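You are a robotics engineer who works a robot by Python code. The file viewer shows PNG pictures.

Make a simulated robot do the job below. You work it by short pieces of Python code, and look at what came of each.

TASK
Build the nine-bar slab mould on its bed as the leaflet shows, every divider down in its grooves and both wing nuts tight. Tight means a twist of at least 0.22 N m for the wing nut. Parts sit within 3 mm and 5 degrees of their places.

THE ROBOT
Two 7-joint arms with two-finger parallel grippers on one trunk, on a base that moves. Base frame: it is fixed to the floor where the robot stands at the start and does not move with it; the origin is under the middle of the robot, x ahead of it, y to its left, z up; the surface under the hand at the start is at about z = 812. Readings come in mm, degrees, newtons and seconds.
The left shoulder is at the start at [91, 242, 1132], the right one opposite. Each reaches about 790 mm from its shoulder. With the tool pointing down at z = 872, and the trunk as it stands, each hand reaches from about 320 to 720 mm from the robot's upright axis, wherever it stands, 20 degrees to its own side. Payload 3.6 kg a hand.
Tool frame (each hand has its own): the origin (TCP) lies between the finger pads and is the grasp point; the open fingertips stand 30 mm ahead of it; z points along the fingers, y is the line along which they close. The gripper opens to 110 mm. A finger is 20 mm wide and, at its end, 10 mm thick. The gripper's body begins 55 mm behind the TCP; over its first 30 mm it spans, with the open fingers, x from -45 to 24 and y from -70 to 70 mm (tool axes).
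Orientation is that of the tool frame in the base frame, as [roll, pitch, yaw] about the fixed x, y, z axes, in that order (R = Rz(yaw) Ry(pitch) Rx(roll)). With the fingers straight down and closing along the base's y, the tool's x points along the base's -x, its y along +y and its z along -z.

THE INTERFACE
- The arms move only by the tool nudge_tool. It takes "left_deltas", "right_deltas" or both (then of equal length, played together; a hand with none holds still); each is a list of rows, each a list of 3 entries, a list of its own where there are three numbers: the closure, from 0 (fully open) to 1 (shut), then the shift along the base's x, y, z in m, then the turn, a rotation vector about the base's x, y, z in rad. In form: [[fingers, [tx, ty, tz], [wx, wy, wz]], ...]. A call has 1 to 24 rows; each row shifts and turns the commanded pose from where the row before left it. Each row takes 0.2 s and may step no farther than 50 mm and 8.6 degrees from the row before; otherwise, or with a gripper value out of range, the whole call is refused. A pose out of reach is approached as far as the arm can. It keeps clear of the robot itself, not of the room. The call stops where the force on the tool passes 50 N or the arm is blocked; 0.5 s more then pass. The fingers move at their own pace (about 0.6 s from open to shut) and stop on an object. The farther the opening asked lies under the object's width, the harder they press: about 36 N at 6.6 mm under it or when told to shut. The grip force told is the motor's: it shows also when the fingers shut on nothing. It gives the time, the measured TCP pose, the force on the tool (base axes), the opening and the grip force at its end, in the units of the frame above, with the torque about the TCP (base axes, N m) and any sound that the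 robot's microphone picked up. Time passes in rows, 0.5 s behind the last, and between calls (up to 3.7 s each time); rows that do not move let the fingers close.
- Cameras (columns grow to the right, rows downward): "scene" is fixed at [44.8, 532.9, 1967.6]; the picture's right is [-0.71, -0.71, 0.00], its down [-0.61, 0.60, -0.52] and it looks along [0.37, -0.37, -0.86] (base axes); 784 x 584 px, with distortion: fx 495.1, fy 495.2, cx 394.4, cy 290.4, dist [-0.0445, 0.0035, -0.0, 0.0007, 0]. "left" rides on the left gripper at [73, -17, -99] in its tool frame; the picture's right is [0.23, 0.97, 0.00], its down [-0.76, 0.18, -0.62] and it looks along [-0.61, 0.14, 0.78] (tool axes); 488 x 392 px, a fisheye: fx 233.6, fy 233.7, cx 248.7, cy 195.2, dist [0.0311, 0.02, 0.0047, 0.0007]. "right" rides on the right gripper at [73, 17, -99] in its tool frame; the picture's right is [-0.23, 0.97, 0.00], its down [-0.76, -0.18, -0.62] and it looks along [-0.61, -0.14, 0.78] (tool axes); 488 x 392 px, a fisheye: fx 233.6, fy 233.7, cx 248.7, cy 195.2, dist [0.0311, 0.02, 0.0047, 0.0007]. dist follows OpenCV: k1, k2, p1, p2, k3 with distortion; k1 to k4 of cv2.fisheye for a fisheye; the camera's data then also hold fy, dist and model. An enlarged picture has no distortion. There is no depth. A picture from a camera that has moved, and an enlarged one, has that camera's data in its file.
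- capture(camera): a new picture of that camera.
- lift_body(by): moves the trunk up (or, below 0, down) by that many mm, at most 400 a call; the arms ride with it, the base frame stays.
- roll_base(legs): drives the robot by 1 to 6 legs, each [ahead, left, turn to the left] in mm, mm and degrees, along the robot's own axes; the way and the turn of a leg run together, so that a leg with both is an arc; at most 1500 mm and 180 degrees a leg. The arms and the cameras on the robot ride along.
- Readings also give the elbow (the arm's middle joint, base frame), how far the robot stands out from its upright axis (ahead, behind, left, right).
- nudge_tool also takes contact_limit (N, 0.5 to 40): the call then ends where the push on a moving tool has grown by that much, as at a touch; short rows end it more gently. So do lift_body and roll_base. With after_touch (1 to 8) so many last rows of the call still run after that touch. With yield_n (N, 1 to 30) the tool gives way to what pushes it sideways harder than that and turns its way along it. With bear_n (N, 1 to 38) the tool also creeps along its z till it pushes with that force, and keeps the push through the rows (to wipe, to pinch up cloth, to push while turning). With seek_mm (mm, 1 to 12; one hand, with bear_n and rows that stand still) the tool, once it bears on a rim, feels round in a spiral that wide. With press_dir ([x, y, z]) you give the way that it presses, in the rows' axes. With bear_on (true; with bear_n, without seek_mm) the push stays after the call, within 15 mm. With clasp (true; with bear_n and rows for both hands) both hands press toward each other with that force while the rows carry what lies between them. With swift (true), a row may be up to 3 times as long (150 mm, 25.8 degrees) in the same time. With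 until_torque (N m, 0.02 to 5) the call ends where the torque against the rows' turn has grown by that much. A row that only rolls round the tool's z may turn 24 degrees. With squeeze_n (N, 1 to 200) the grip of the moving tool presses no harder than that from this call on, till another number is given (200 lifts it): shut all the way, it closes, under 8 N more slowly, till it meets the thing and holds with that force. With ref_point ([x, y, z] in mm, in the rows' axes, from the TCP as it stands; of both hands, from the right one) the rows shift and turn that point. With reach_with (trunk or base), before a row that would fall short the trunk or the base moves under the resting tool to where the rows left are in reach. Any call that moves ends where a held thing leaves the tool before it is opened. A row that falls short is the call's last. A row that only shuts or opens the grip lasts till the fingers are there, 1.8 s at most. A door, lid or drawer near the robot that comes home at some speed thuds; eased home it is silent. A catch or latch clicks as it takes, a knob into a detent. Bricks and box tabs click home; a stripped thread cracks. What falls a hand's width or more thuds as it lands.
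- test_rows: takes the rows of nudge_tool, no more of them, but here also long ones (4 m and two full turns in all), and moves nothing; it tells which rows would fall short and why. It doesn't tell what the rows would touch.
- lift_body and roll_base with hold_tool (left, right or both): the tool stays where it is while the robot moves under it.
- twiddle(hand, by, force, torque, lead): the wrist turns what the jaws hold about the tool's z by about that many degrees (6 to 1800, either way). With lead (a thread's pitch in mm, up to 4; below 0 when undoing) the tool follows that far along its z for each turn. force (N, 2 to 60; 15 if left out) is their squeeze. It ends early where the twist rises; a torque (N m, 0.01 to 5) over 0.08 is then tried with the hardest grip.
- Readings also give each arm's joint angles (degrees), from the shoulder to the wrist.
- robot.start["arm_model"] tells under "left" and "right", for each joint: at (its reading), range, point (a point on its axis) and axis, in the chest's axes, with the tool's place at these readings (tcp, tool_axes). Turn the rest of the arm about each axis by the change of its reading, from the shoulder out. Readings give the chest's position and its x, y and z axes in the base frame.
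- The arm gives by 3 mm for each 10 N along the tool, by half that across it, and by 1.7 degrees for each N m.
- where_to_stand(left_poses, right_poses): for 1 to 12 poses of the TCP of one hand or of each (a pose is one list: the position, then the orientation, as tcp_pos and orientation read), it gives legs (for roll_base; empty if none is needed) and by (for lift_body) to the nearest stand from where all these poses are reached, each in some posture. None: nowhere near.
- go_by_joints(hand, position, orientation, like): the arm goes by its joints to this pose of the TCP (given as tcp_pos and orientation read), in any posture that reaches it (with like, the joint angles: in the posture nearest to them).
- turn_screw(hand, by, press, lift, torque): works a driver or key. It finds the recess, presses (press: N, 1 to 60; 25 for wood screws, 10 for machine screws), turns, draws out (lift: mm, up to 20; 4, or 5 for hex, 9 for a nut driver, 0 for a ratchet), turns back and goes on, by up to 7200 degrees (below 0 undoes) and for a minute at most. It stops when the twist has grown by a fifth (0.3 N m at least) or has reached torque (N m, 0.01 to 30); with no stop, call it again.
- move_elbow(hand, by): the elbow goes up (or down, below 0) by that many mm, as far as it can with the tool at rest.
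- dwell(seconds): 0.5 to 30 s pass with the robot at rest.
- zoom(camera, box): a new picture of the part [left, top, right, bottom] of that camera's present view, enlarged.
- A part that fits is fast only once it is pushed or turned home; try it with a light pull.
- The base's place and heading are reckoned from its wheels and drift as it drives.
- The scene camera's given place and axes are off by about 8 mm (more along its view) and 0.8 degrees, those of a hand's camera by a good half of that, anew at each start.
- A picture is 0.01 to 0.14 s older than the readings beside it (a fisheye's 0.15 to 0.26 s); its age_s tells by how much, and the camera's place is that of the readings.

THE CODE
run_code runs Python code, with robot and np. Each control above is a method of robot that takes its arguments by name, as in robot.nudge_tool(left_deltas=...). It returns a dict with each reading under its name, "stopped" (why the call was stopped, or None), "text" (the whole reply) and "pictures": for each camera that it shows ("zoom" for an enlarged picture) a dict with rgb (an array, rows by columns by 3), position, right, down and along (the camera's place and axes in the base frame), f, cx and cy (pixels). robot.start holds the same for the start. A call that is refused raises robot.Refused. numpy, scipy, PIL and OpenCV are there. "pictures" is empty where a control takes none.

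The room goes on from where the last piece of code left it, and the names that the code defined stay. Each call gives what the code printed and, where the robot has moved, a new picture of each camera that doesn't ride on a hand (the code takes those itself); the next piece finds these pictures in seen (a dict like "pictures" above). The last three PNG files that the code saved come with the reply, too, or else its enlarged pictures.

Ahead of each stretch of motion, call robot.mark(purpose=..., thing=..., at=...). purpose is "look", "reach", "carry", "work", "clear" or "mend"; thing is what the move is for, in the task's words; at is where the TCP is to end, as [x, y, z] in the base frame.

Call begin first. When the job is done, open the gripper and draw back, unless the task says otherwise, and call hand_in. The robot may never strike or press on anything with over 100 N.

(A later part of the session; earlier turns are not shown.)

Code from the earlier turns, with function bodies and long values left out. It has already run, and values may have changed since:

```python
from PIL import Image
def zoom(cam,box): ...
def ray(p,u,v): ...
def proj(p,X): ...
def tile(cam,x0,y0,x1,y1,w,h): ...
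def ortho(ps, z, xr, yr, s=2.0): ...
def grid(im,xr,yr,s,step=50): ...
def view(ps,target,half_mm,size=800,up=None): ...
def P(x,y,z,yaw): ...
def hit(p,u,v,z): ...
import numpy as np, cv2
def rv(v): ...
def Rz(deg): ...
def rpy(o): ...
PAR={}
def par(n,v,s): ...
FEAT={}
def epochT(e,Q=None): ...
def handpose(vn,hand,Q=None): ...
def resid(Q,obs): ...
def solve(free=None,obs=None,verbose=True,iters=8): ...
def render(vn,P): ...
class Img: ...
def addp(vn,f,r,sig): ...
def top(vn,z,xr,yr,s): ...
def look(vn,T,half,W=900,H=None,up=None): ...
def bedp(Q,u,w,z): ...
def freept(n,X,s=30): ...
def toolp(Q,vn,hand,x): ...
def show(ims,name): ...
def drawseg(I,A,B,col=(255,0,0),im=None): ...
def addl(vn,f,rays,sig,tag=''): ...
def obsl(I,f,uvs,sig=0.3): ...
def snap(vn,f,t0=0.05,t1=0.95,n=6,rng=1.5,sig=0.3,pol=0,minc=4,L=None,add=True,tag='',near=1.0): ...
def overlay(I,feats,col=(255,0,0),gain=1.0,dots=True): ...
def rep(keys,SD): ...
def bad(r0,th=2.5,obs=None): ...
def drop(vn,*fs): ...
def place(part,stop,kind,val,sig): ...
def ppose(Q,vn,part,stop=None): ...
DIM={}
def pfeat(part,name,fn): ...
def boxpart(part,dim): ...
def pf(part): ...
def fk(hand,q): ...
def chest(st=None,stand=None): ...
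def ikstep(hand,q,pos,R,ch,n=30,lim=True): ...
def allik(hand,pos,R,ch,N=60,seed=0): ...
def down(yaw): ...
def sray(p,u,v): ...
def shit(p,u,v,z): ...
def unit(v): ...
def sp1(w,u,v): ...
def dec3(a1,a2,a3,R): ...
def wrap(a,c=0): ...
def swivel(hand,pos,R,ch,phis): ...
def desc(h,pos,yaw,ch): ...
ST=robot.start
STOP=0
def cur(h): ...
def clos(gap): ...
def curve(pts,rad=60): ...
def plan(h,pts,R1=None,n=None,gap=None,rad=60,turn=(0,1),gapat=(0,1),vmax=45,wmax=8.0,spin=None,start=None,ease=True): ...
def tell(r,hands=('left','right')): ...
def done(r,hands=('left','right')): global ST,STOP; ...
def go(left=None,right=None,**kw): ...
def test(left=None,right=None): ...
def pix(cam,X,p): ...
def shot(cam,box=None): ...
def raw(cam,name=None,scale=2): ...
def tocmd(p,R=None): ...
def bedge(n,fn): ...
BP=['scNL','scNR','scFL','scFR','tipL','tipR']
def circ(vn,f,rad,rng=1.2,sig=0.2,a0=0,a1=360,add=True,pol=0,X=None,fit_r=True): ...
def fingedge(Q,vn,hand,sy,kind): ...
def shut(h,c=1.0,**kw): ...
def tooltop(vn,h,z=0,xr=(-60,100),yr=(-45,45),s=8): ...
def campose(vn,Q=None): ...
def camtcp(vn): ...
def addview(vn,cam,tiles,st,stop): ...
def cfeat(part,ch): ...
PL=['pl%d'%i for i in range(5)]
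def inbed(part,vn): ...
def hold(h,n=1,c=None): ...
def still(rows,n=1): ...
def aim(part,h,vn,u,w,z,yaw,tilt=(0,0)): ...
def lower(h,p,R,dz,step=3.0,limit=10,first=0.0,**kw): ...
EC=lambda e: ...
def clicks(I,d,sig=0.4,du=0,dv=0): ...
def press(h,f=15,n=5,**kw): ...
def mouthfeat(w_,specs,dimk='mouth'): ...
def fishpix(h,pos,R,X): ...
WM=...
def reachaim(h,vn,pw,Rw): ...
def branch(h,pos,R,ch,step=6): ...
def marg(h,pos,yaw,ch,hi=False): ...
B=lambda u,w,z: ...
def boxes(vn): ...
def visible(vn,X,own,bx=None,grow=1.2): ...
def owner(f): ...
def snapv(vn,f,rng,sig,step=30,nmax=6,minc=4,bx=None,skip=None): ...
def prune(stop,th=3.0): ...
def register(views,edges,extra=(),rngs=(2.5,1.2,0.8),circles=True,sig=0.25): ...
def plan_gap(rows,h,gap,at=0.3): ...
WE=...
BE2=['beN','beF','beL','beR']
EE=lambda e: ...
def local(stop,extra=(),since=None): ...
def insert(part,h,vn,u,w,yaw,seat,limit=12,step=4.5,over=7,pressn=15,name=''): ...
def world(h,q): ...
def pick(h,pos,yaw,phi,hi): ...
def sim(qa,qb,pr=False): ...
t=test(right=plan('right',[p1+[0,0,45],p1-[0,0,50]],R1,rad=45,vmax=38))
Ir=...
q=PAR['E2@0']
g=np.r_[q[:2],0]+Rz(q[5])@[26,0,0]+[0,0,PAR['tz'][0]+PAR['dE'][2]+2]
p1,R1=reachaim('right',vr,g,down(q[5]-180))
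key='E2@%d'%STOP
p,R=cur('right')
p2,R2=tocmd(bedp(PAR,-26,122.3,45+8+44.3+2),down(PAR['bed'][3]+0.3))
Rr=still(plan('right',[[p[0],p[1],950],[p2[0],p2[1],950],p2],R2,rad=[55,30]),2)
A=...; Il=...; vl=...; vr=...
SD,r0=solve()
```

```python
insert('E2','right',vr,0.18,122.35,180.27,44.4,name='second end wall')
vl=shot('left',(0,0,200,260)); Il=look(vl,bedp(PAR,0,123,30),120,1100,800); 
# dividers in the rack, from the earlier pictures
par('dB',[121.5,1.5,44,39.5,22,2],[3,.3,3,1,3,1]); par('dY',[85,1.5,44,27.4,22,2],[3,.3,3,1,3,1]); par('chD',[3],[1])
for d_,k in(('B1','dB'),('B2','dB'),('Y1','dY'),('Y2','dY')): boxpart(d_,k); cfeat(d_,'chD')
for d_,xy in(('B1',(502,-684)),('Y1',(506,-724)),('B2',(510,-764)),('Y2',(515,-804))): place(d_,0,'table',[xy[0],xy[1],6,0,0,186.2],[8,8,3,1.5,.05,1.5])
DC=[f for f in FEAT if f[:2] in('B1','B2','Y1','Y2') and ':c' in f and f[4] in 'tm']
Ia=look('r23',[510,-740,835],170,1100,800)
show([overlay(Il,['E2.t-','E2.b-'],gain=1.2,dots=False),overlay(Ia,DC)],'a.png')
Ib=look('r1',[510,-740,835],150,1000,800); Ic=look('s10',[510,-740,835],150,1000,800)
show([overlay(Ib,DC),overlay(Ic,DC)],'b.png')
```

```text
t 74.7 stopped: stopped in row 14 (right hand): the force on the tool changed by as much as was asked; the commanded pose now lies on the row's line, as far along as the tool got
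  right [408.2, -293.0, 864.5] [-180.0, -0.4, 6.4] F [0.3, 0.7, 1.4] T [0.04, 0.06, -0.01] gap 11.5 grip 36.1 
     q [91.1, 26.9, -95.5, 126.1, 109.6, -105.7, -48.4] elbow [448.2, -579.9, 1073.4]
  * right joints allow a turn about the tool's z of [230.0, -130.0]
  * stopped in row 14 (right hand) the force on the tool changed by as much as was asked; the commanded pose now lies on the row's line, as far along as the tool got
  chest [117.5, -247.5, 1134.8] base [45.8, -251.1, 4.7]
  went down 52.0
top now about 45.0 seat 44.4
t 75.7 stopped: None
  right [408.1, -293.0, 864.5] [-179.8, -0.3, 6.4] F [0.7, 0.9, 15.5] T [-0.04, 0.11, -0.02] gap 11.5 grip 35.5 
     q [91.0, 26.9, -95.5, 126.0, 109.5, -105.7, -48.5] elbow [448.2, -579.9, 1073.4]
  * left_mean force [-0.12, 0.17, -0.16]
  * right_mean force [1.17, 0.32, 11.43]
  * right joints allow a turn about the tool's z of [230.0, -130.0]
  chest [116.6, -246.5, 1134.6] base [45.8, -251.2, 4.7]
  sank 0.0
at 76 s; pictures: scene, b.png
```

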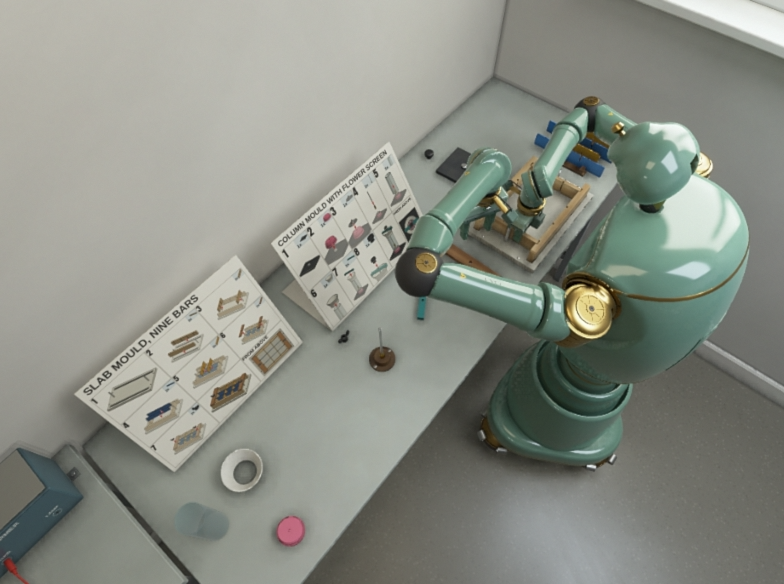

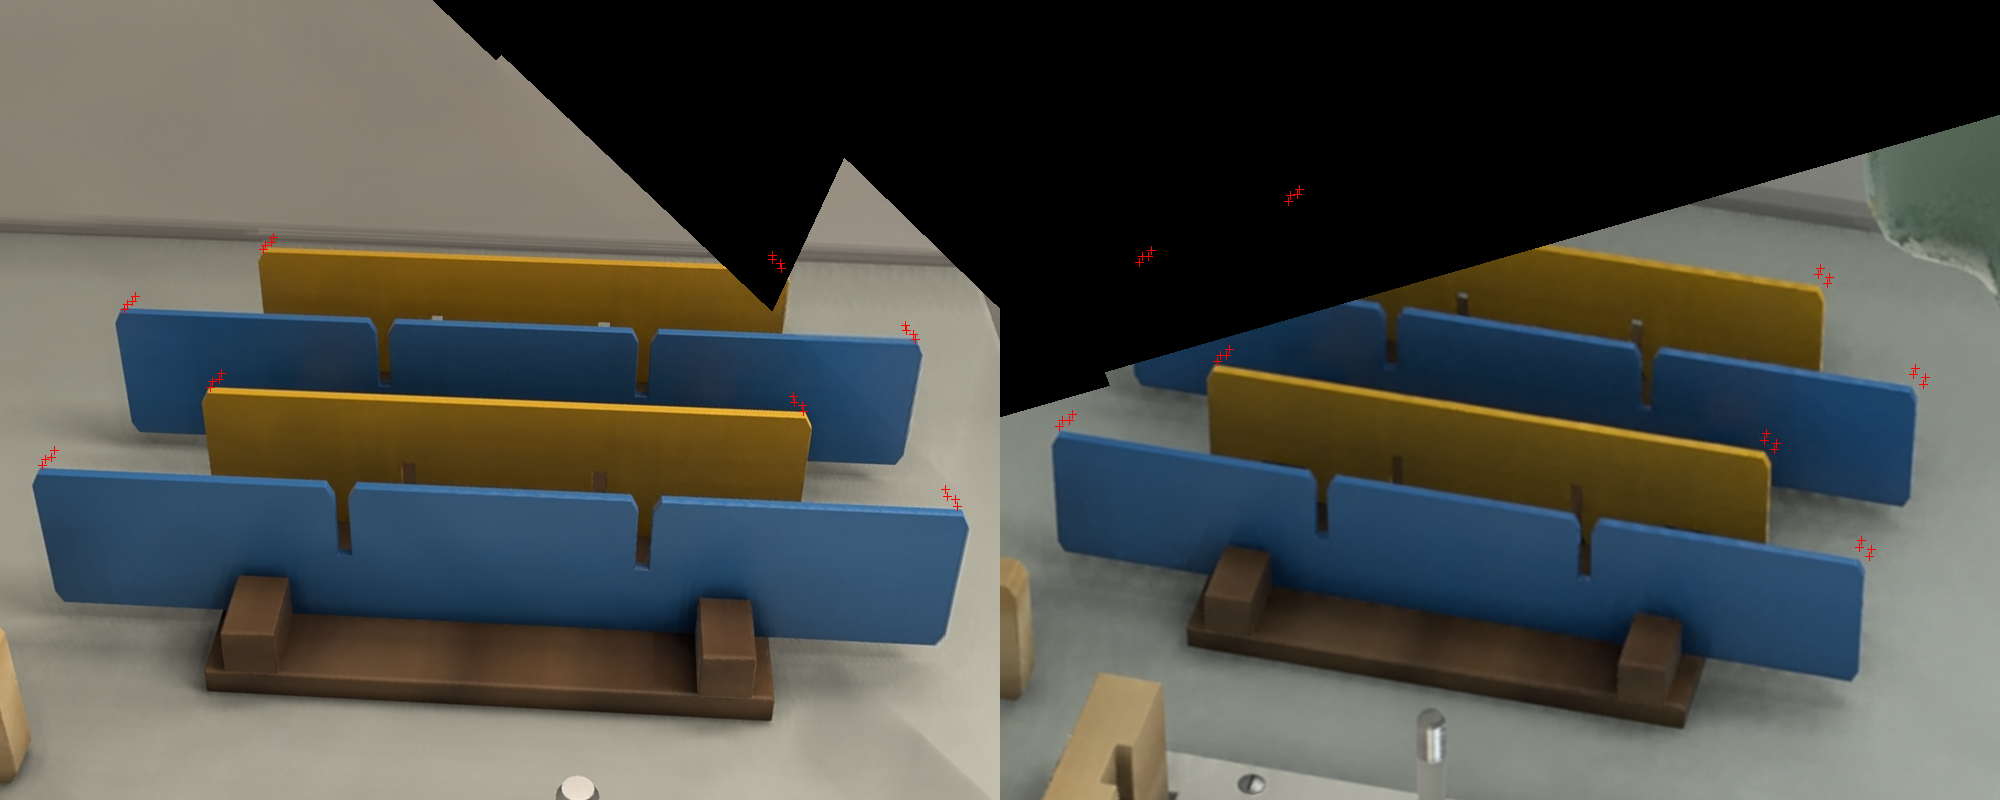

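View /workdir/runs/start0/a.png

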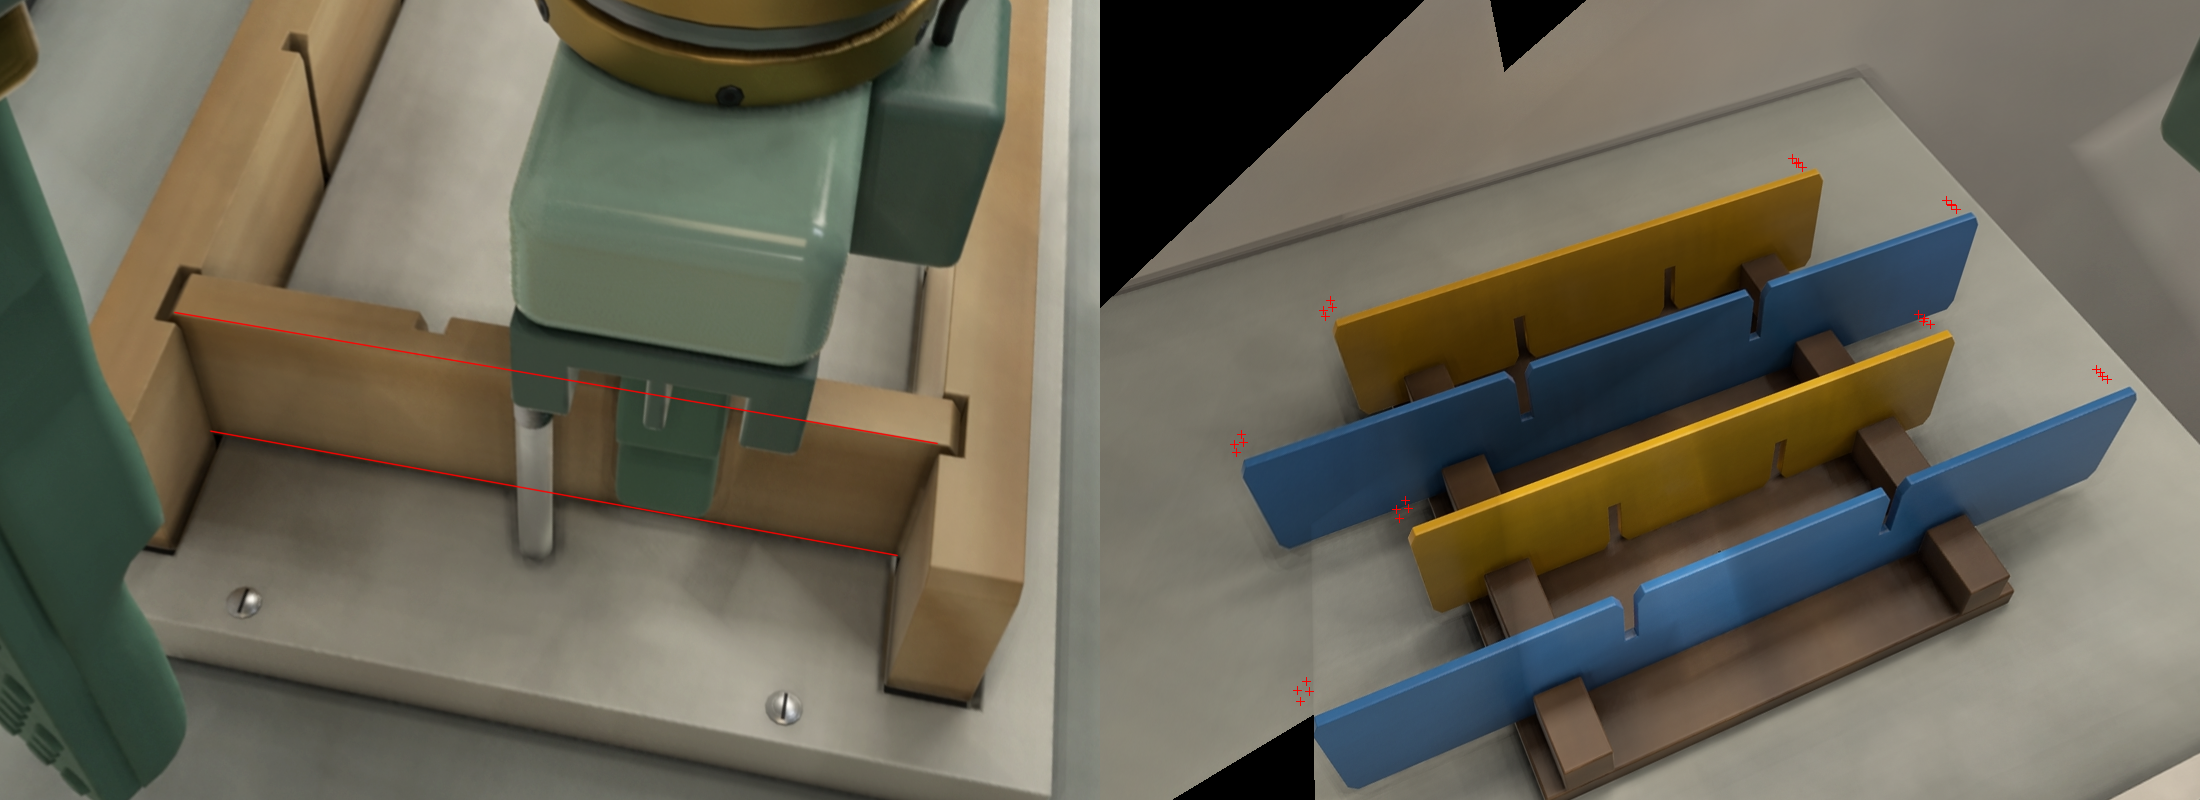

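```python
register(['r23'],WE+BE2+['E1.t+','E1.t-'],rngs=(3,1.5,0.8))
for d_ in('B1','B2','Y1','Y2'):
    for i,sx in enumerate((-1,1)):
        pfeat(d_,'n%d'%i,lambda d,sx=sx:[sx*d[3],-d[1],-d[4]])
        for ns,s in(('a',-1),('b',1)):
            for ny,sy in(('+',1),('-',-1)):
                if d_[0]=='B': pfeat(d_,'g%d%s%s'%(i,ns,ny),lambda d,sx=sx,s=s,sy=sy:[[sx*d[3]+s*d[5],sy*d[1],-6],[sx*d[3]+s*d[5],sy*d[1],-d[4]+1]])
                else: pfeat(d_,'g%d%s%s'%(i,ns,ny),lambda d,sx=sx,s=s,sy=sy:[[sx*d[3]+s*d[5],sy*d[1],-d[4]-1],[sx*d[3]+s*d[5],sy*d[1],-d[2]+6]])
clicks(Ib,{'B1:cm--':(33,486),'B1:ct--':(39,474),'B1:ct+-':(962,517),'B1:cm+-':(969,529),'B1:cb--':(56,592),'B1:cf--':(64,601),'B1:cb+-':(944,637),'B1:cf+-':(936,645),'Y1:cm--':(203,402),'Y1:ct--':(208,393),'Y1:ct+-':(805,418),'Y1:cm+-':(812,428),'B2:cm--':(116,323),'B2:ct--':(122,314),'B2:ct+-':(916,343),'B2:cm+-':(922,353),'B2:cf--':(140,432),'B2:cf+-':(895,464),'Y2:cm--':(259,262),'Y2:ct--':(265,253),'B1.n0':(345,554),'B1.n1':(642,570),'Y1.n0':(408,463),'Y1.n1':(599,472)},0.5)
clicks(Ic,{'B1:cm--':(1052,446),'B1:ct--':(1059,437),'B1:ct+-':(1858,564),'B1:cm+-':(1865,573),'B1:cf+-':(1851,681),'B1:cf--':(1065,550),'Y1:ct--':(1213,372),'Y1:cm--':(1207,380),'Y1:ct+-':(1764,457),'Y1:cm+-':(1771,467),'B2:ct+-':(1910,388),'B2:cm+-':(1916,398),'B2:cf+-':(1902,505),'Y2:ct+-':(1817,290),'Y2:cm+-':(1824,299)},0.7,du=1000)
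clicks(Ia,{'B1:ct+-':(2131,392),'B1:cm+-':(2136,398),'B1:cf--':(1358,788),'B1:ct--':(1322,722),'Y1:ct--':(1417,535),'Y1:cm--':(1414,546),'Y1:ct+-':(1950,336),'Y1:cm+-':(1954,343),'Y1:cf--':(1444,611),'B2:ct--':(1250,467),'B2:cm--':(1246,477),'B2:ct+-':(1974,217),'B2:cm+-':(1978,223),'B2:cf--':(1290,548),'Y2:ct--':(1343,326),'Y2:cm--':(1338,335),'Y2:ct+-':(1819,175),'Y2:cm+-':(1823,181),'Y1.n0':(1614,505),'Y1.n1':(1780,441),'Y2.n0':(1519,317),'Y2.n1':(1670,267)},0.6,du=1100)
SD,r0=solve()
for d_ in('B1','B2','Y1','Y2'):
    for vn in('r5','r23'):
        for e in('t+','t-'): snapv(vn,d_+'.'+e,0.9,0.3,nmax=3)
SD,r0=solve(); bad(r0,2.5); rep(['dB','dY','chD','B1@0','Y1@0','B2@0','Y2@0','tz'],SD)
Ia=top('r5',845,(420,660),(-840,-640),4); Image.fromarray(overlay(Ia,[d_+'.'+e for d_ in('B1','B2','Y1','Y2') for e in('t+','t-')]+DC,dots=False)).save('a.png')
```

```text
registered ['r23'] points 63 dropped 0 rms 0.5
iters 4 n 1352 rms 0.57
iters 4 n 1394 rms 0.57
  off: r5 bcFR [-0.06 -0.81]
  off: r20 W2.t- [ 0.82 -0.13 -0.15  0.42]
  off: l20 W2.t+ [ 0.37  0.79 -0.22]
  off: r22 W2.t- [0.8  0.78]
dB [121.51   1.41  43.38  39.54  21.93   2.  ] +- [0.2  0.08 0.46 0.34 0.53 1.  ]
dY [85.37  1.47 44.88 27.45 21.64  2.  ] +- [0.18 0.07 1.34 0.23 0.45 1.  ]
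chD [2.66] +- [0.13]
B1@0 [ 499.94 -673.84    8.36   -0.72    0.01  186.18] +- [0.98 0.84 0.52 0.62 0.05 0.11]
Y1@0 [ 504.2  -713.27    7.43    0.31    0.    186.2 ] +- [1.02 0.87 1.35 0.89 0.05 0.12]
B2@0 [ 508.44 -753.45    8.59   -1.26   -0.    186.3 ] +- [1.07 0.91 0.58 0.76 0.05 0.12]
Y2@0 [ 512.63 -793.2     7.09   -0.18   -0.    186.2 ] +- [1.12 1.   1.38 1.17 0.05 0.14]
tz [800.92] +- [0.9]
at 76 s; pictures: a.png
```

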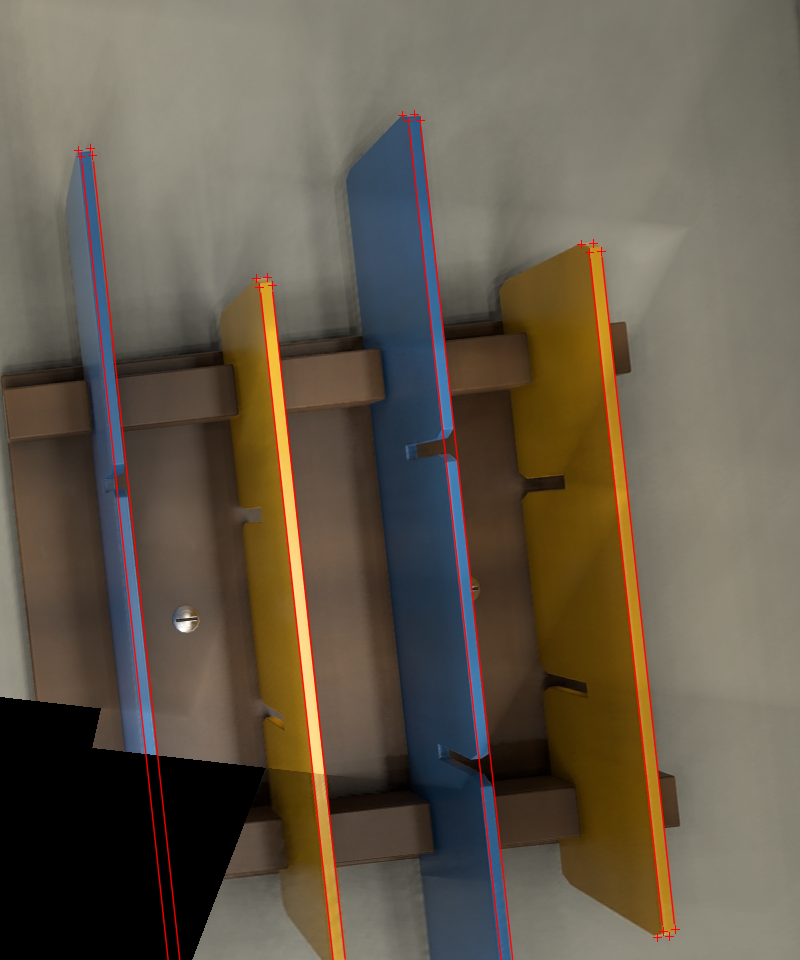

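```python
def divtop(d_):
    q=PAR[d_+'@0']; return np.r_[q[:2],PAR['tz'][0]+PAR[DIM[d_]][2]+q[2]],q[5]
def leave_for(pw,yaw,gap0,name,nextname,zc=950,spin=None,gap1=None):
    robot.mark(purpose='clear',thing=name,at=(cur('right')[0]+[0,0,60]).round(1).tolist())
    shut('right',clos(gap0))
    p,R=cur('right'); p1,R1=tocmd(pw,down(yaw)); p1=p1+[0,0,3]
    Rr=plan('right',[[p[0],p[1],zc],[p1[0],p1[1],zc],p1],R1,rad=[40,35],turn=(0.13,0.9),spin=spin)
    if gap1: plan_gap(Rr,'right',gap1)
    Rr=still(Rr,2)
    if not test(right=Rr): return False
    robot.mark(purpose='reach',thing=nextname,at=p1.round(1).tolist()); go(right=Rr); return True
g,yw=divtop('B1')
ok=leave_for(g+[0,0,50],yw-180,22,'second end wall','first blue divider')
place('E2',STOP-1,'bed',[0.18,122.35,44.4,0,0,180.27],[0.6,0.8,0.3,0.7,.2,.4])
DE=lambda d_:[d_+'.t+',d_+'.t-']+[f for f in FEAT if f.startswith(d_+'.g')]
ALLD=['B1','B2','Y1','Y2']
vr=shot('right'); vl=shot('left',(0,0,200,260))
Ir=top(vr,853,(380,640),(-820,-520),3.4); Il=look(vl,bedp(PAR,0,20,30),210,1000,884)
EM=['E1.m0','E1.m1','E2.m0','E2.m1']
show([overlay(Ir,[d_+'.'+e for d_ in ALLD for e in('t+','t-')]+DC+BP+EM,dots=False),overlay(Il,['E1.t+','E1.t-','E2.t+','E2.t-']+EM+WM+BP,gain=1.2)],'c.png')
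```

```text
t 77.2 stopped: None
  right [407.9, -292.4, 864.0] [180.0, -0.3, 6.5] F [-1.6, -0.6, 0.6] T [-0.01, 0.01, 0.0] gap 22.8 grip 0.1 
     q [91.1, 26.8, -95.5, 125.9, 109.6, -105.7, -48.6] elbow [448.2, -579.9, 1073.4]
  * left_mean force [-0.12, 0.15, 0.41]
  * right_mean force [0.06, 0.21, 0.77]
  * right joints allow a turn about the tool's z of [230.0, -130.0]
  chest [117.5, -246.0, 1134.3] base [45.8, -251.1, 4.7]
test: every row is in reach
t 80.5 stopped: None
  right [499.4, -674.0, 902.9] [180.0, -0.3, 6.5] F [-0.8, -0.3, 0.1] T [0.01, 0.04, 0.01] gap 22.8 grip 0.1 
     q [87.6, 85.2, -82.2, 110.2, 118.3, -101.8, -125.2] elbow [235.5, -791.5, 1118.3]
  * left_mean force [-0.14, 0.27, 0.53]
  * right_mean force [0.05, 0.0, -0.34]
  * right joints allow a turn about the tool's z of [290.0, -40.0]
  chest [117.4, -246.2, 1134.4] base [45.8, -251.2, 4.7]
at 80 s; pictures: scene
```

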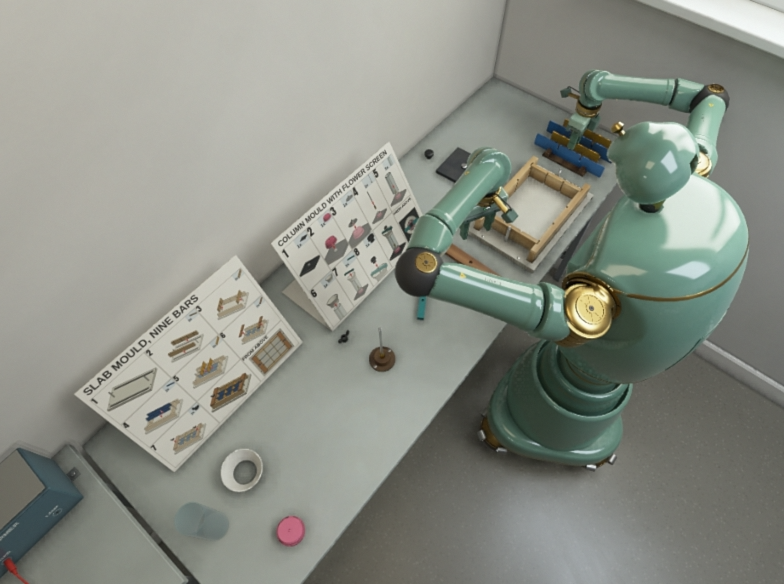

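View /workdir/runs/start0/c.png

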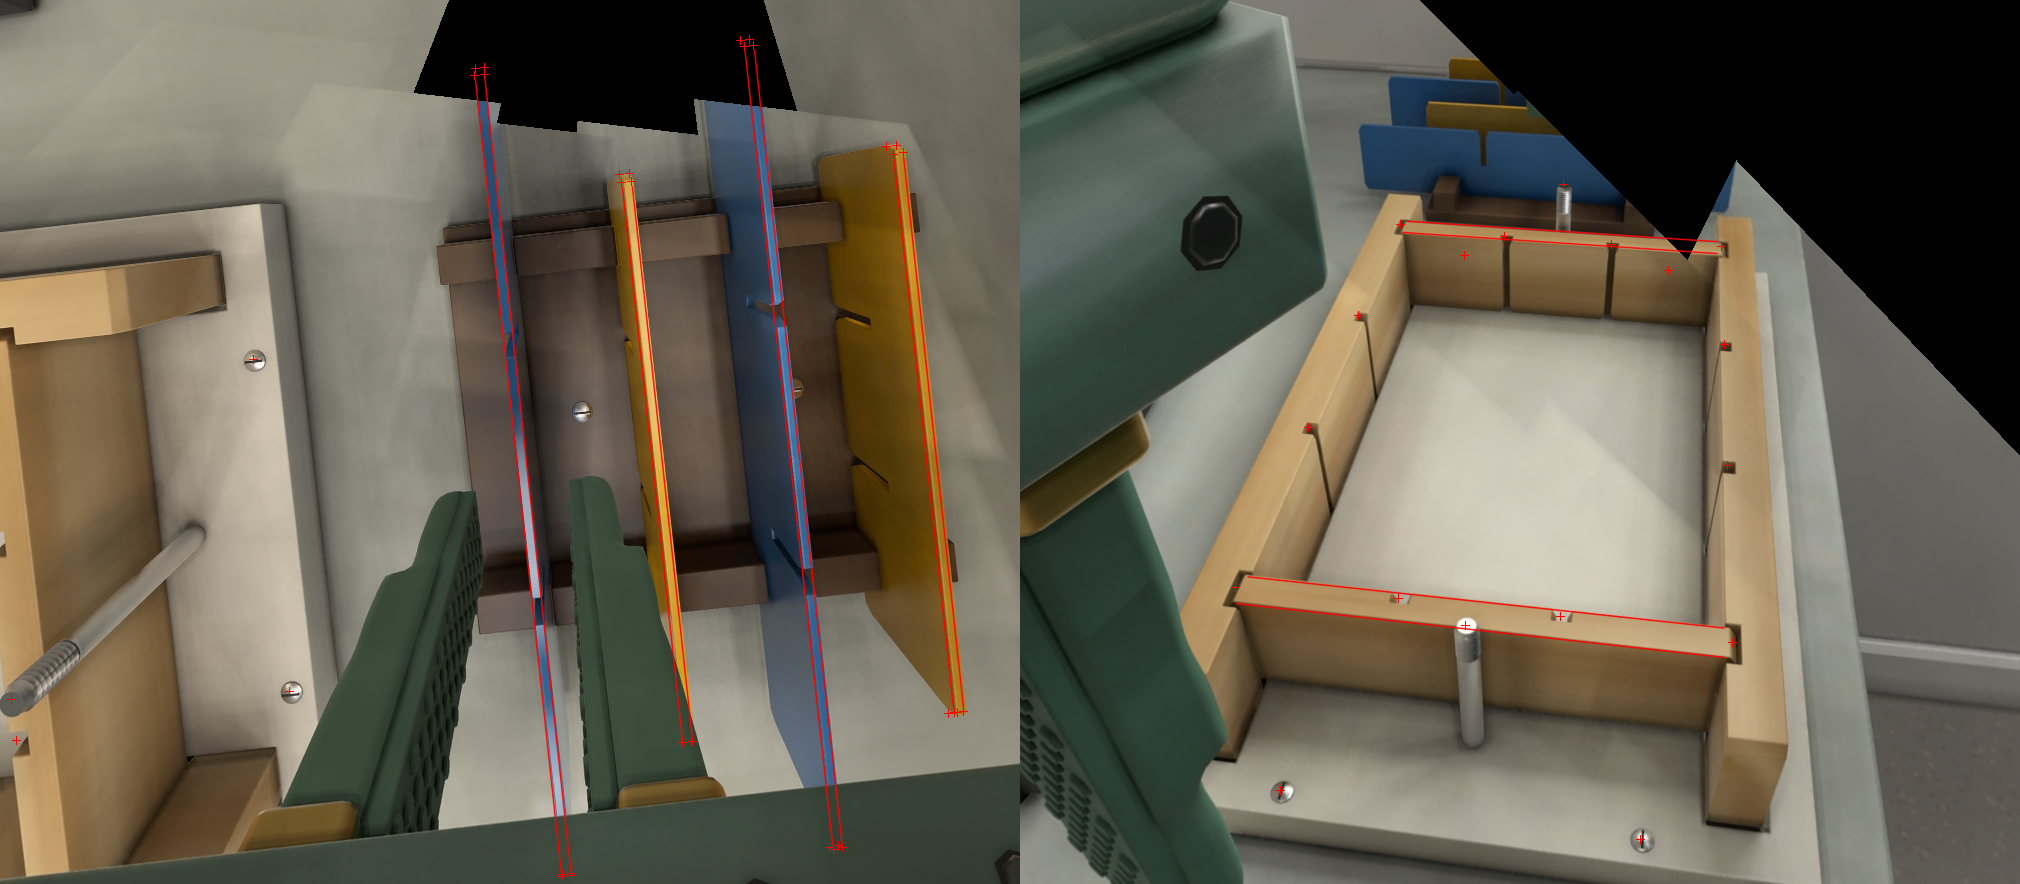

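```python
MOULD=WE+BE2+['E1.t+','E1.t-','E2.t+','E2.t-']+['%s.g%d%s'%(e,i,s) for e in('E1','E2') for i in(0,1) for s in 'ab']
clicks(Il,{'E2.m0':(1400,598),'E2.m1':(1563,616),'E1.m1':(1507,238),'E1.m0':(1613,245)},0.5,du=1020)
SD=register([vr,vl],MOULD+[d_+'.'+e for d_ in ALLD for e in('t+','t-')],rngs=(1.2,0.8))
SD,r0=solve(); rep(['n_%d_right'%STOP,'E1@23','E2@30','dE','B1@0'],SD)
def grab_div(d_,vr,rev,name):
    g,yw=divtop(d_); p1,R1=reachaim('right',vr,g+[0,0,5],down(yw-(180 if rev else 0)))
    robot.mark(purpose='reach',thing=name,at=p1.round(1).tolist())
    go(right=still(plan('right',[p1+[0,0,25],p1],R1,rad=20,vmax=20),1)+hold('right',1,1.0))
    place(d_,STOP,'right',[0,0,-5,0,0,180 if rev else 0],[3,0.5,2.5,0.5,0.6,0.4]); return '%s@%d'%(d_,STOP)
def carry_div(u,w,yaw,name,spin=None,zc=962):
    p,R=cur('right'); p2,R2=tocmd(bedp(PAR,u,w,45+8+44+5),down(PAR['bed'][3]+yaw))
    Rr=still(plan('right',[[p[0],p[1],zc],[p2[0],p2[1],zc],p2],R2,rad=[40,25],turn=(0.2,0.85),spin=spin),2)
    if not(1.5<ST['right_finger_gap']<4.5 and test(right=Rr)): print('NOT MOVED'); return False
    robot.mark(purpose='carry',thing=name,at=p2.round(1).tolist()); go(right=Rr); return True
key=grab_div('B1',vr,True,'first blue divider')
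if carry_div(27.5,-0.5,-90,'first blue divider',spin=-90):
    vr=shot('right'); vl=shot('left',(0,0,200,260))
    A=tooltop(vr,'right',-5,xr=(-60,100),yr=(-22,22),s=10); Il=look(vl,bedp(PAR,20,30,60),150,1600,1200)
    Image.fromarray(np.vstack([overlay(A,DE('B1')+['B1.b+','B1.b-']),overlay(Il,EC('B1')+['B1.b+','B1.t+']+EM+WM+BP,gain=1.2)])).save('a.png')
```

```text
registered ['r31', 'l31'] points 153 dropped 2 rms 0.78
iters 4 n 1547 rms 0.57
n_31_right [ 0.18  0.59 -0.17 -0.    0.08 -0.1 ] +- [0.56 0.49 0.42 0.08 0.1  0.07]
E1@23 [   0.03 -123.2    44.79    0.2     0.07    0.38] +- [0.2  0.16 0.15 0.58 0.12 0.08]
E2@30 [  0.29 121.74  44.7   -0.43  -0.06 180.19] +- [0.2  0.23 0.2  0.56 0.15 0.15]
dE [85.45  5.84 44.42 27.48  1.93] +- [0.13 0.03 0.15 0.08 0.12]
B1@0 [ 499.9  -673.54    8.59   -0.62    0.01  186.16] +- [0.98 0.81 0.48 0.61 0.05 0.1 ]
t 82.1 stopped: None
  right [500.8, -673.0, 856.1] [179.7, 0.2, 5.9] F [-0.8, 0.6, 0.7] T [0.06, 0.02, 0.01] gap 2.2 grip 36.3 
     q [82.1, 83.0, -84.5, 107.9, 111.1, -93.2, -127.8] elbow [242.0, -786.4, 1110.7]
  * left_mean force [0.06, 0.19, 0.11]
  * right_mean force [0.11, 0.22, 0.02]
  * right joints allow a turn about the tool's z of [300.0, -40.0]
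  chest [117.4, -246.2, 1134.4] base [45.8, -251.1, 4.7]
test: every row is in reach
t 85.8 stopped: None
  right [477.1, -408.5, 920.3] [-179.8, -0.1, -83.8] F [-0.1, -0.2, -0.2] T [0.0, 0.01, 0.0] gap 2.2 grip 35.8 
     q [102.1, 49.3, -95.1, 124.9, 120.1, -104.0, 16.6] elbow [395.6, -687.3, 1131.1]
  * left_mean force [0.15, -0.01, -0.12]
  * right_mean force [0.59, 0.61, -0.68]
  * right joints allow a turn about the tool's z of [180.0, -220.0]
  chest [117.9, -247.1, 1135.3] base [45.8, -251.2, 4.7]
at 86 s; pictures: scene, a.png
```

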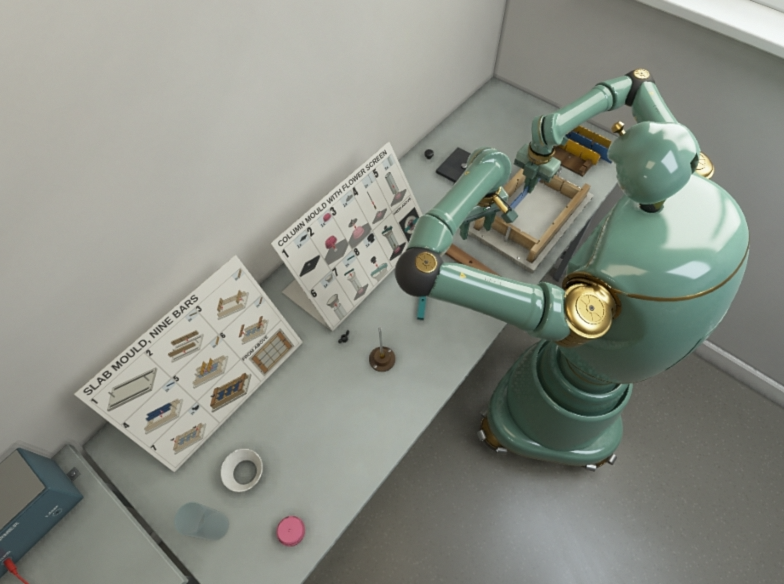

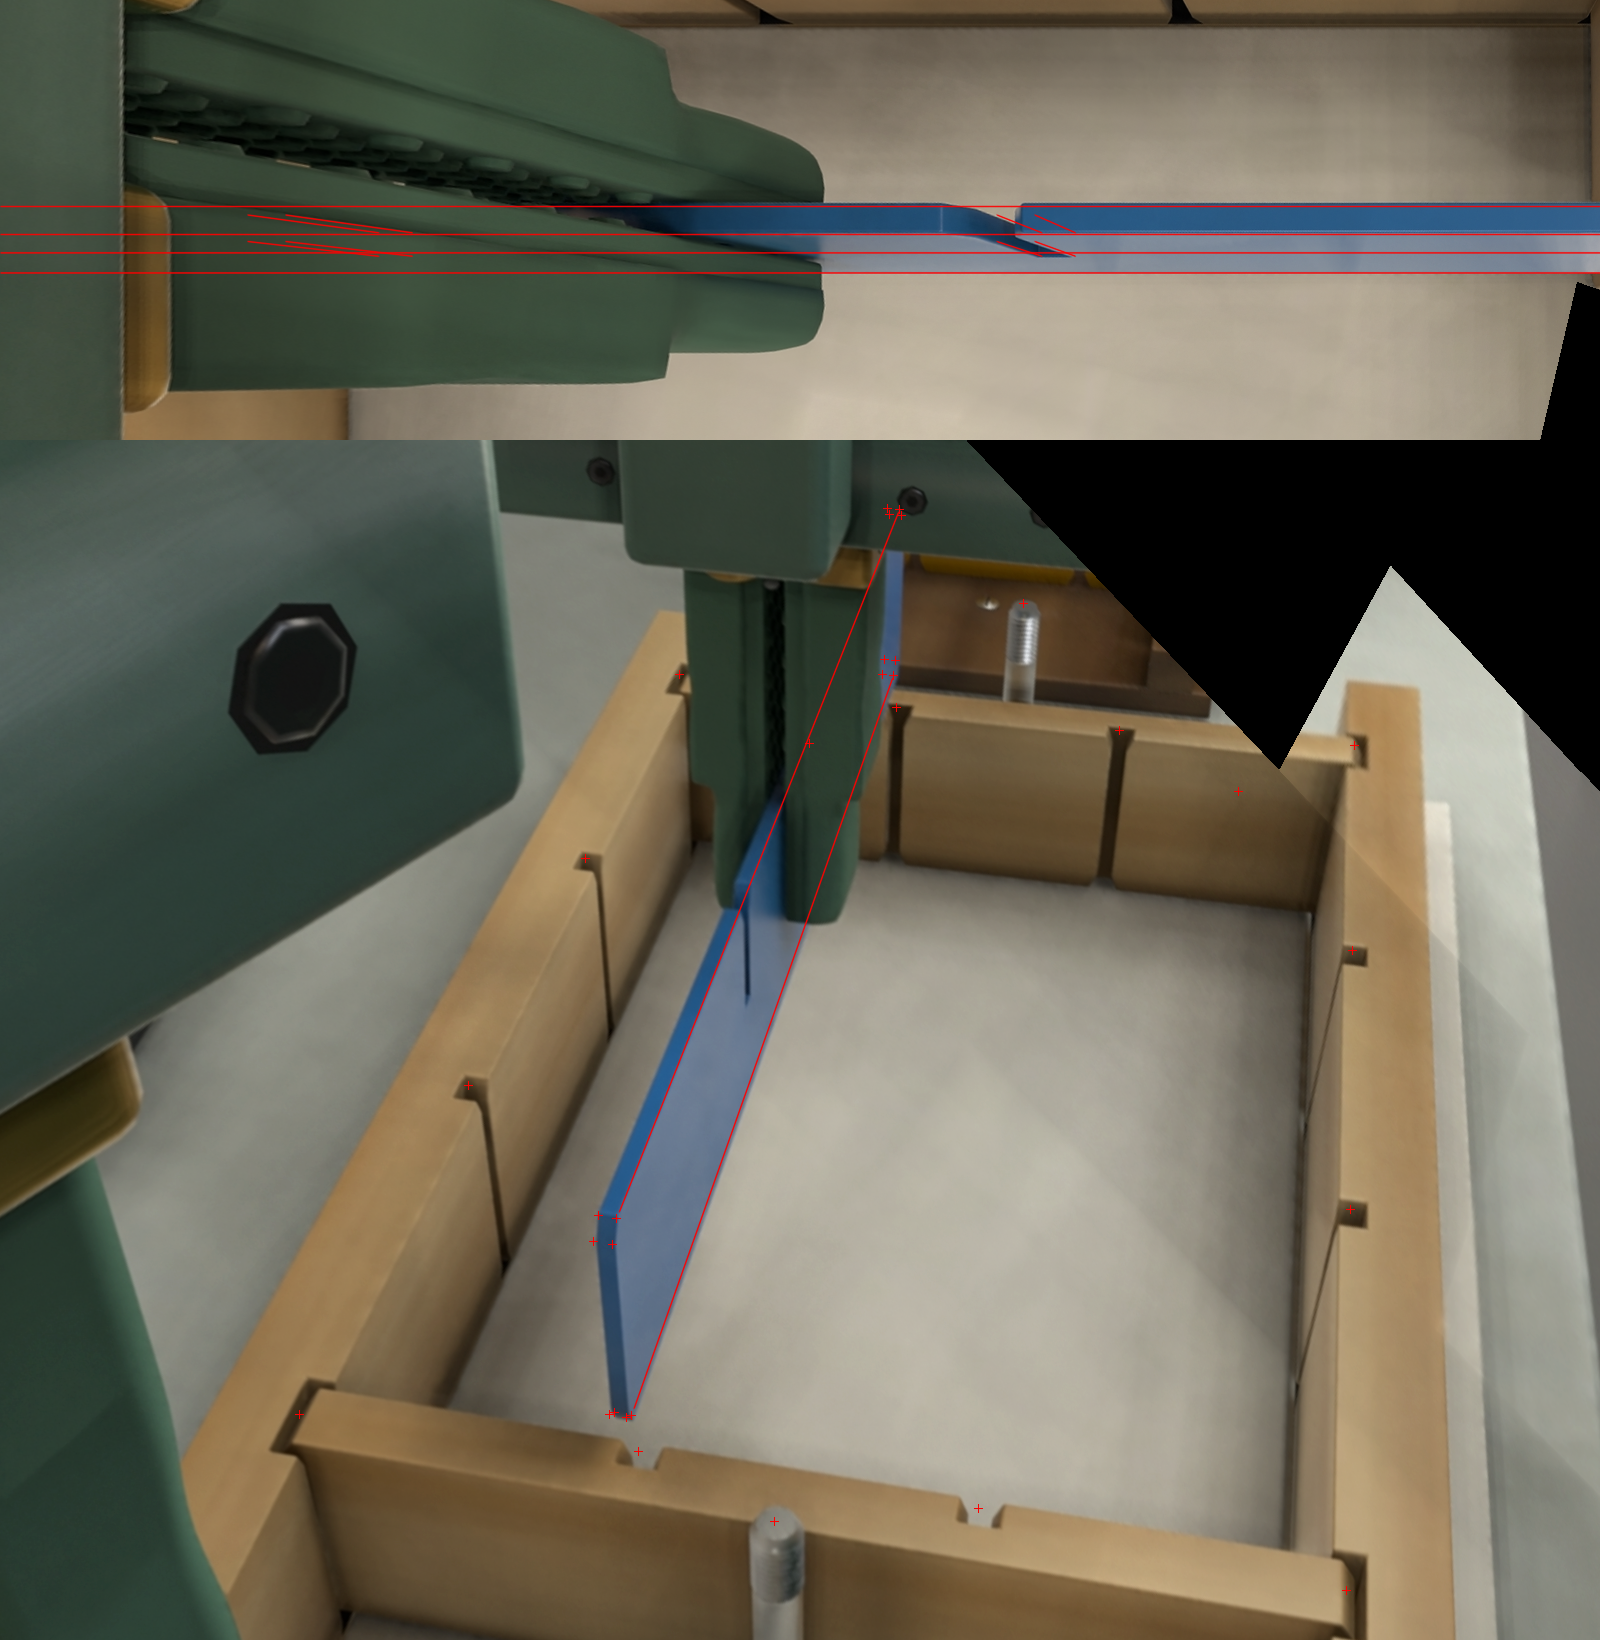

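```python
par('mouthB',[4.0],[.4])
for d_ in('B1','B2'):
    for i,sx in enumerate((-1,1)):
        for ns,s in(('a',-1),('b',1)):
            def F(Q,vn,d_=d_,sx=sx,s=s):
                p,R=ppose(Q,vn,d_); d=Q['dB']; x=sx*d[3]+s*Q['mouthB'][0]; return p+np.array([[x,-d[1],0],[x,d[1],0]])@R.T
            FEAT['%s;k%d%s'%(d_,i,ns)]=F
obsl(A,'B1;k0a',[(1022,217)],0.15); obsl(A,'B1;k0b',[(941,217)],0.15); obsl(A,'B1.g0b+',[(1005,243),(1035,254)],0.15)
clicks(Il,{'B1:ct+-':(601,1214),'B1:ct++':(619,1217),'B1:cm+-':(596,1240),'B1:cm++':(615,1243),'B1:cb+-':(613,1416),'B1:cb++':(631,1419),'E2.m0':(642,1454),'E2.m1':(982,1512),'tipL':(777,1522),'tipR':(1024,606)},0.35,dv=440)
local(STOP,[key])
SD=register([vr,vl],MOULD+['B1.t+','B1.t-','B1.b+'],[key],rngs=(1.0,0.7)); rep([key,'n_%d_right'%STOP,'n_%d_left'%STOP],SD); print(inbed('B1',vr))
SD,r0=solve(); print(inbed('B1',vr)); rep(['E1@23','E2@30','dB','mouthB'],SD); bad(r0,3)
def slot(e,vn,i):
    b=PAR['bed']; return Rz(b[3]).T@(FEAT['%s.m%d'%(e,i)](PAR,vn)-b[:3])
print(slot('E1',vr,1),slot('E2',vr,0))
Ir=top(vr,850,(330,600),(-600,-260),4); Image.fromarray(overlay(Ir,MOULD+BP+['B1.t+','B1.t-','B1.b+'])).save('a.png')
```

```text
registered ['r33', 'l33'] points 144 dropped 0 rms 0.63
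B1@32 [ -0.41   0.14  -2.61   0.39   0.03 179.92] +- [0.22 0.11 0.41 0.16 0.32 0.09]
n_33_right [-0.33  0.33 -0.77  0.04  0.01  0.01] +- [0.19 0.15 0.14 0.08 0.1  0.03]
n_33_left [ 0.72 -0.14 -0.07 -0.08  0.03  0.01] +- [0.32 0.14 0.31 0.05 0.08 0.03]
[29.49  0.42 98.74  0.19  0.09 89.94]
iters 4 n 1691 rms 0.57
[29.38  0.43 98.9   0.12  0.12 89.93]
E1@23 [  -0.02 -123.27   44.85    0.12    0.      0.34] +- [0.16 0.15 0.14 0.54 0.1  0.06]
E2@30 [  0.26 121.76  44.74  -0.5   -0.02 180.17] +- [0.16 0.21 0.2  0.51 0.14 0.13]
dB [121.44   1.41  43.74  39.56  22.17   1.27] +- [0.18 0.04 0.36 0.32 0.51 0.41]
mouthB [3.96] +- [0.11]
  off: r20 W2.t- [ 0.81 -0.14 -0.16  0.42]
  off: r22 W2.t- [0.79 0.78]
  off: r31 W2.t- [0.78]
[  27.43 -119.56   44.86] [ 27.74 118.29  44.7 ]
at 86 s; pictures: a.png
```

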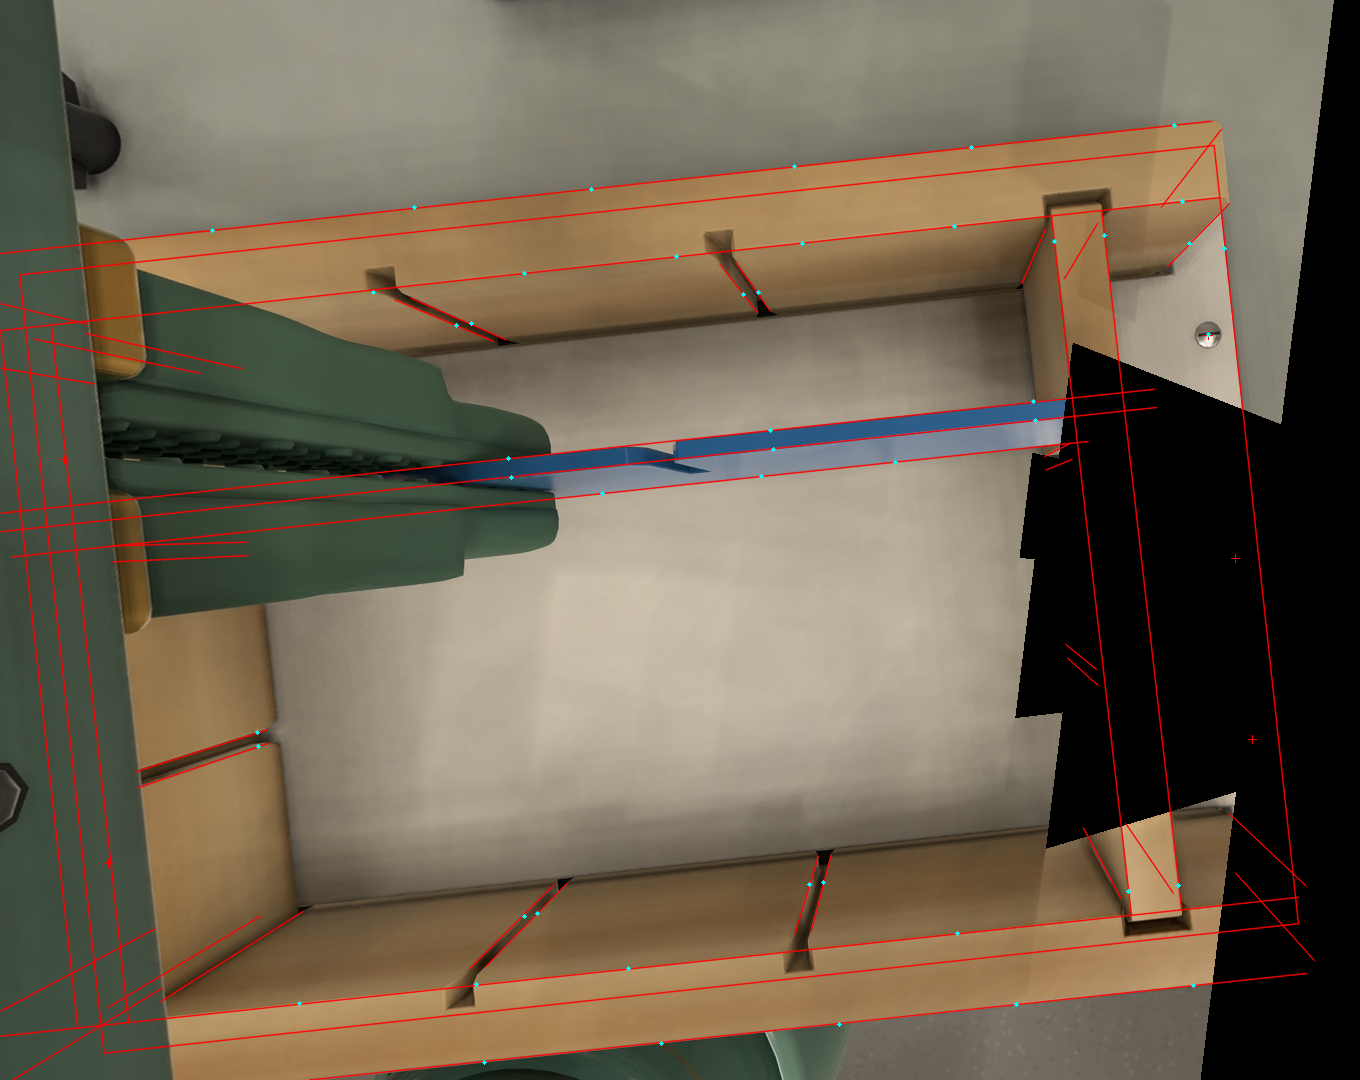

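```python
insert('B1','right',vr,27.58,-0.63,89.93,44.2,limit=10,pressn=12,name='first blue divider')
vl=shot('left',(0,0,200,260)); Il=look(vl,bedp(PAR,10,20,30),170,1100,1100); Image.fromarray(overlay(Il,[],gain=1.2)).save('a.png')
```

```text
t 89.5 stopped: stopped in row 15 (right hand): the force on the tool changed by as much as was asked; the commanded pose now lies on the row's line, as far along as the tool got
  right [474.8, -410.0, 866.0] [-179.6, 0.1, -83.6] F [0.0, 0.2, 1.9] T [-0.05, -0.02, 0.03] gap 2.2 grip 36.1 
     q [93.8, 49.2, -96.4, 123.6, 109.1, -99.1, 14.0] elbow [394.7, -688.0, 1099.4]
  * right joints allow a turn about the tool's z of [160.0, -190.0]
  * stopped in row 15 (right hand) the force on the tool changed by as much as was asked; the commanded pose now lies on the row's line, as far along as the tool got
  chest [117.7, -247.1, 1135.2] base [45.8, -251.1, 4.7]
  went down 54.3
top now about 44.6 seat 44.2
t 90.5 stopped: None
  right [474.4, -410.3, 865.9] [-179.4, 0.1, -83.7] F [1.6, -1.3, 11.9] T [-0.02, -0.05, -0.01] gap 2.2 grip 35.2 
     q [93.7, 49.3, -96.4, 123.8, 108.7, -99.0, 14.1] elbow [394.7, -688.0, 1099.4]
  * left_mean force [0.03, -0.11, 0.05]
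  * right_mean force [1.27, -0.99, 9.02]
  * right joints allow a turn about the tool's z of [160.0, -190.0]
  chest [117.4, -247.0, 1135.4] base [45.8, -251.2, 4.7]
  sank 0.1
at 91 s; pictures: scene, a.png
```

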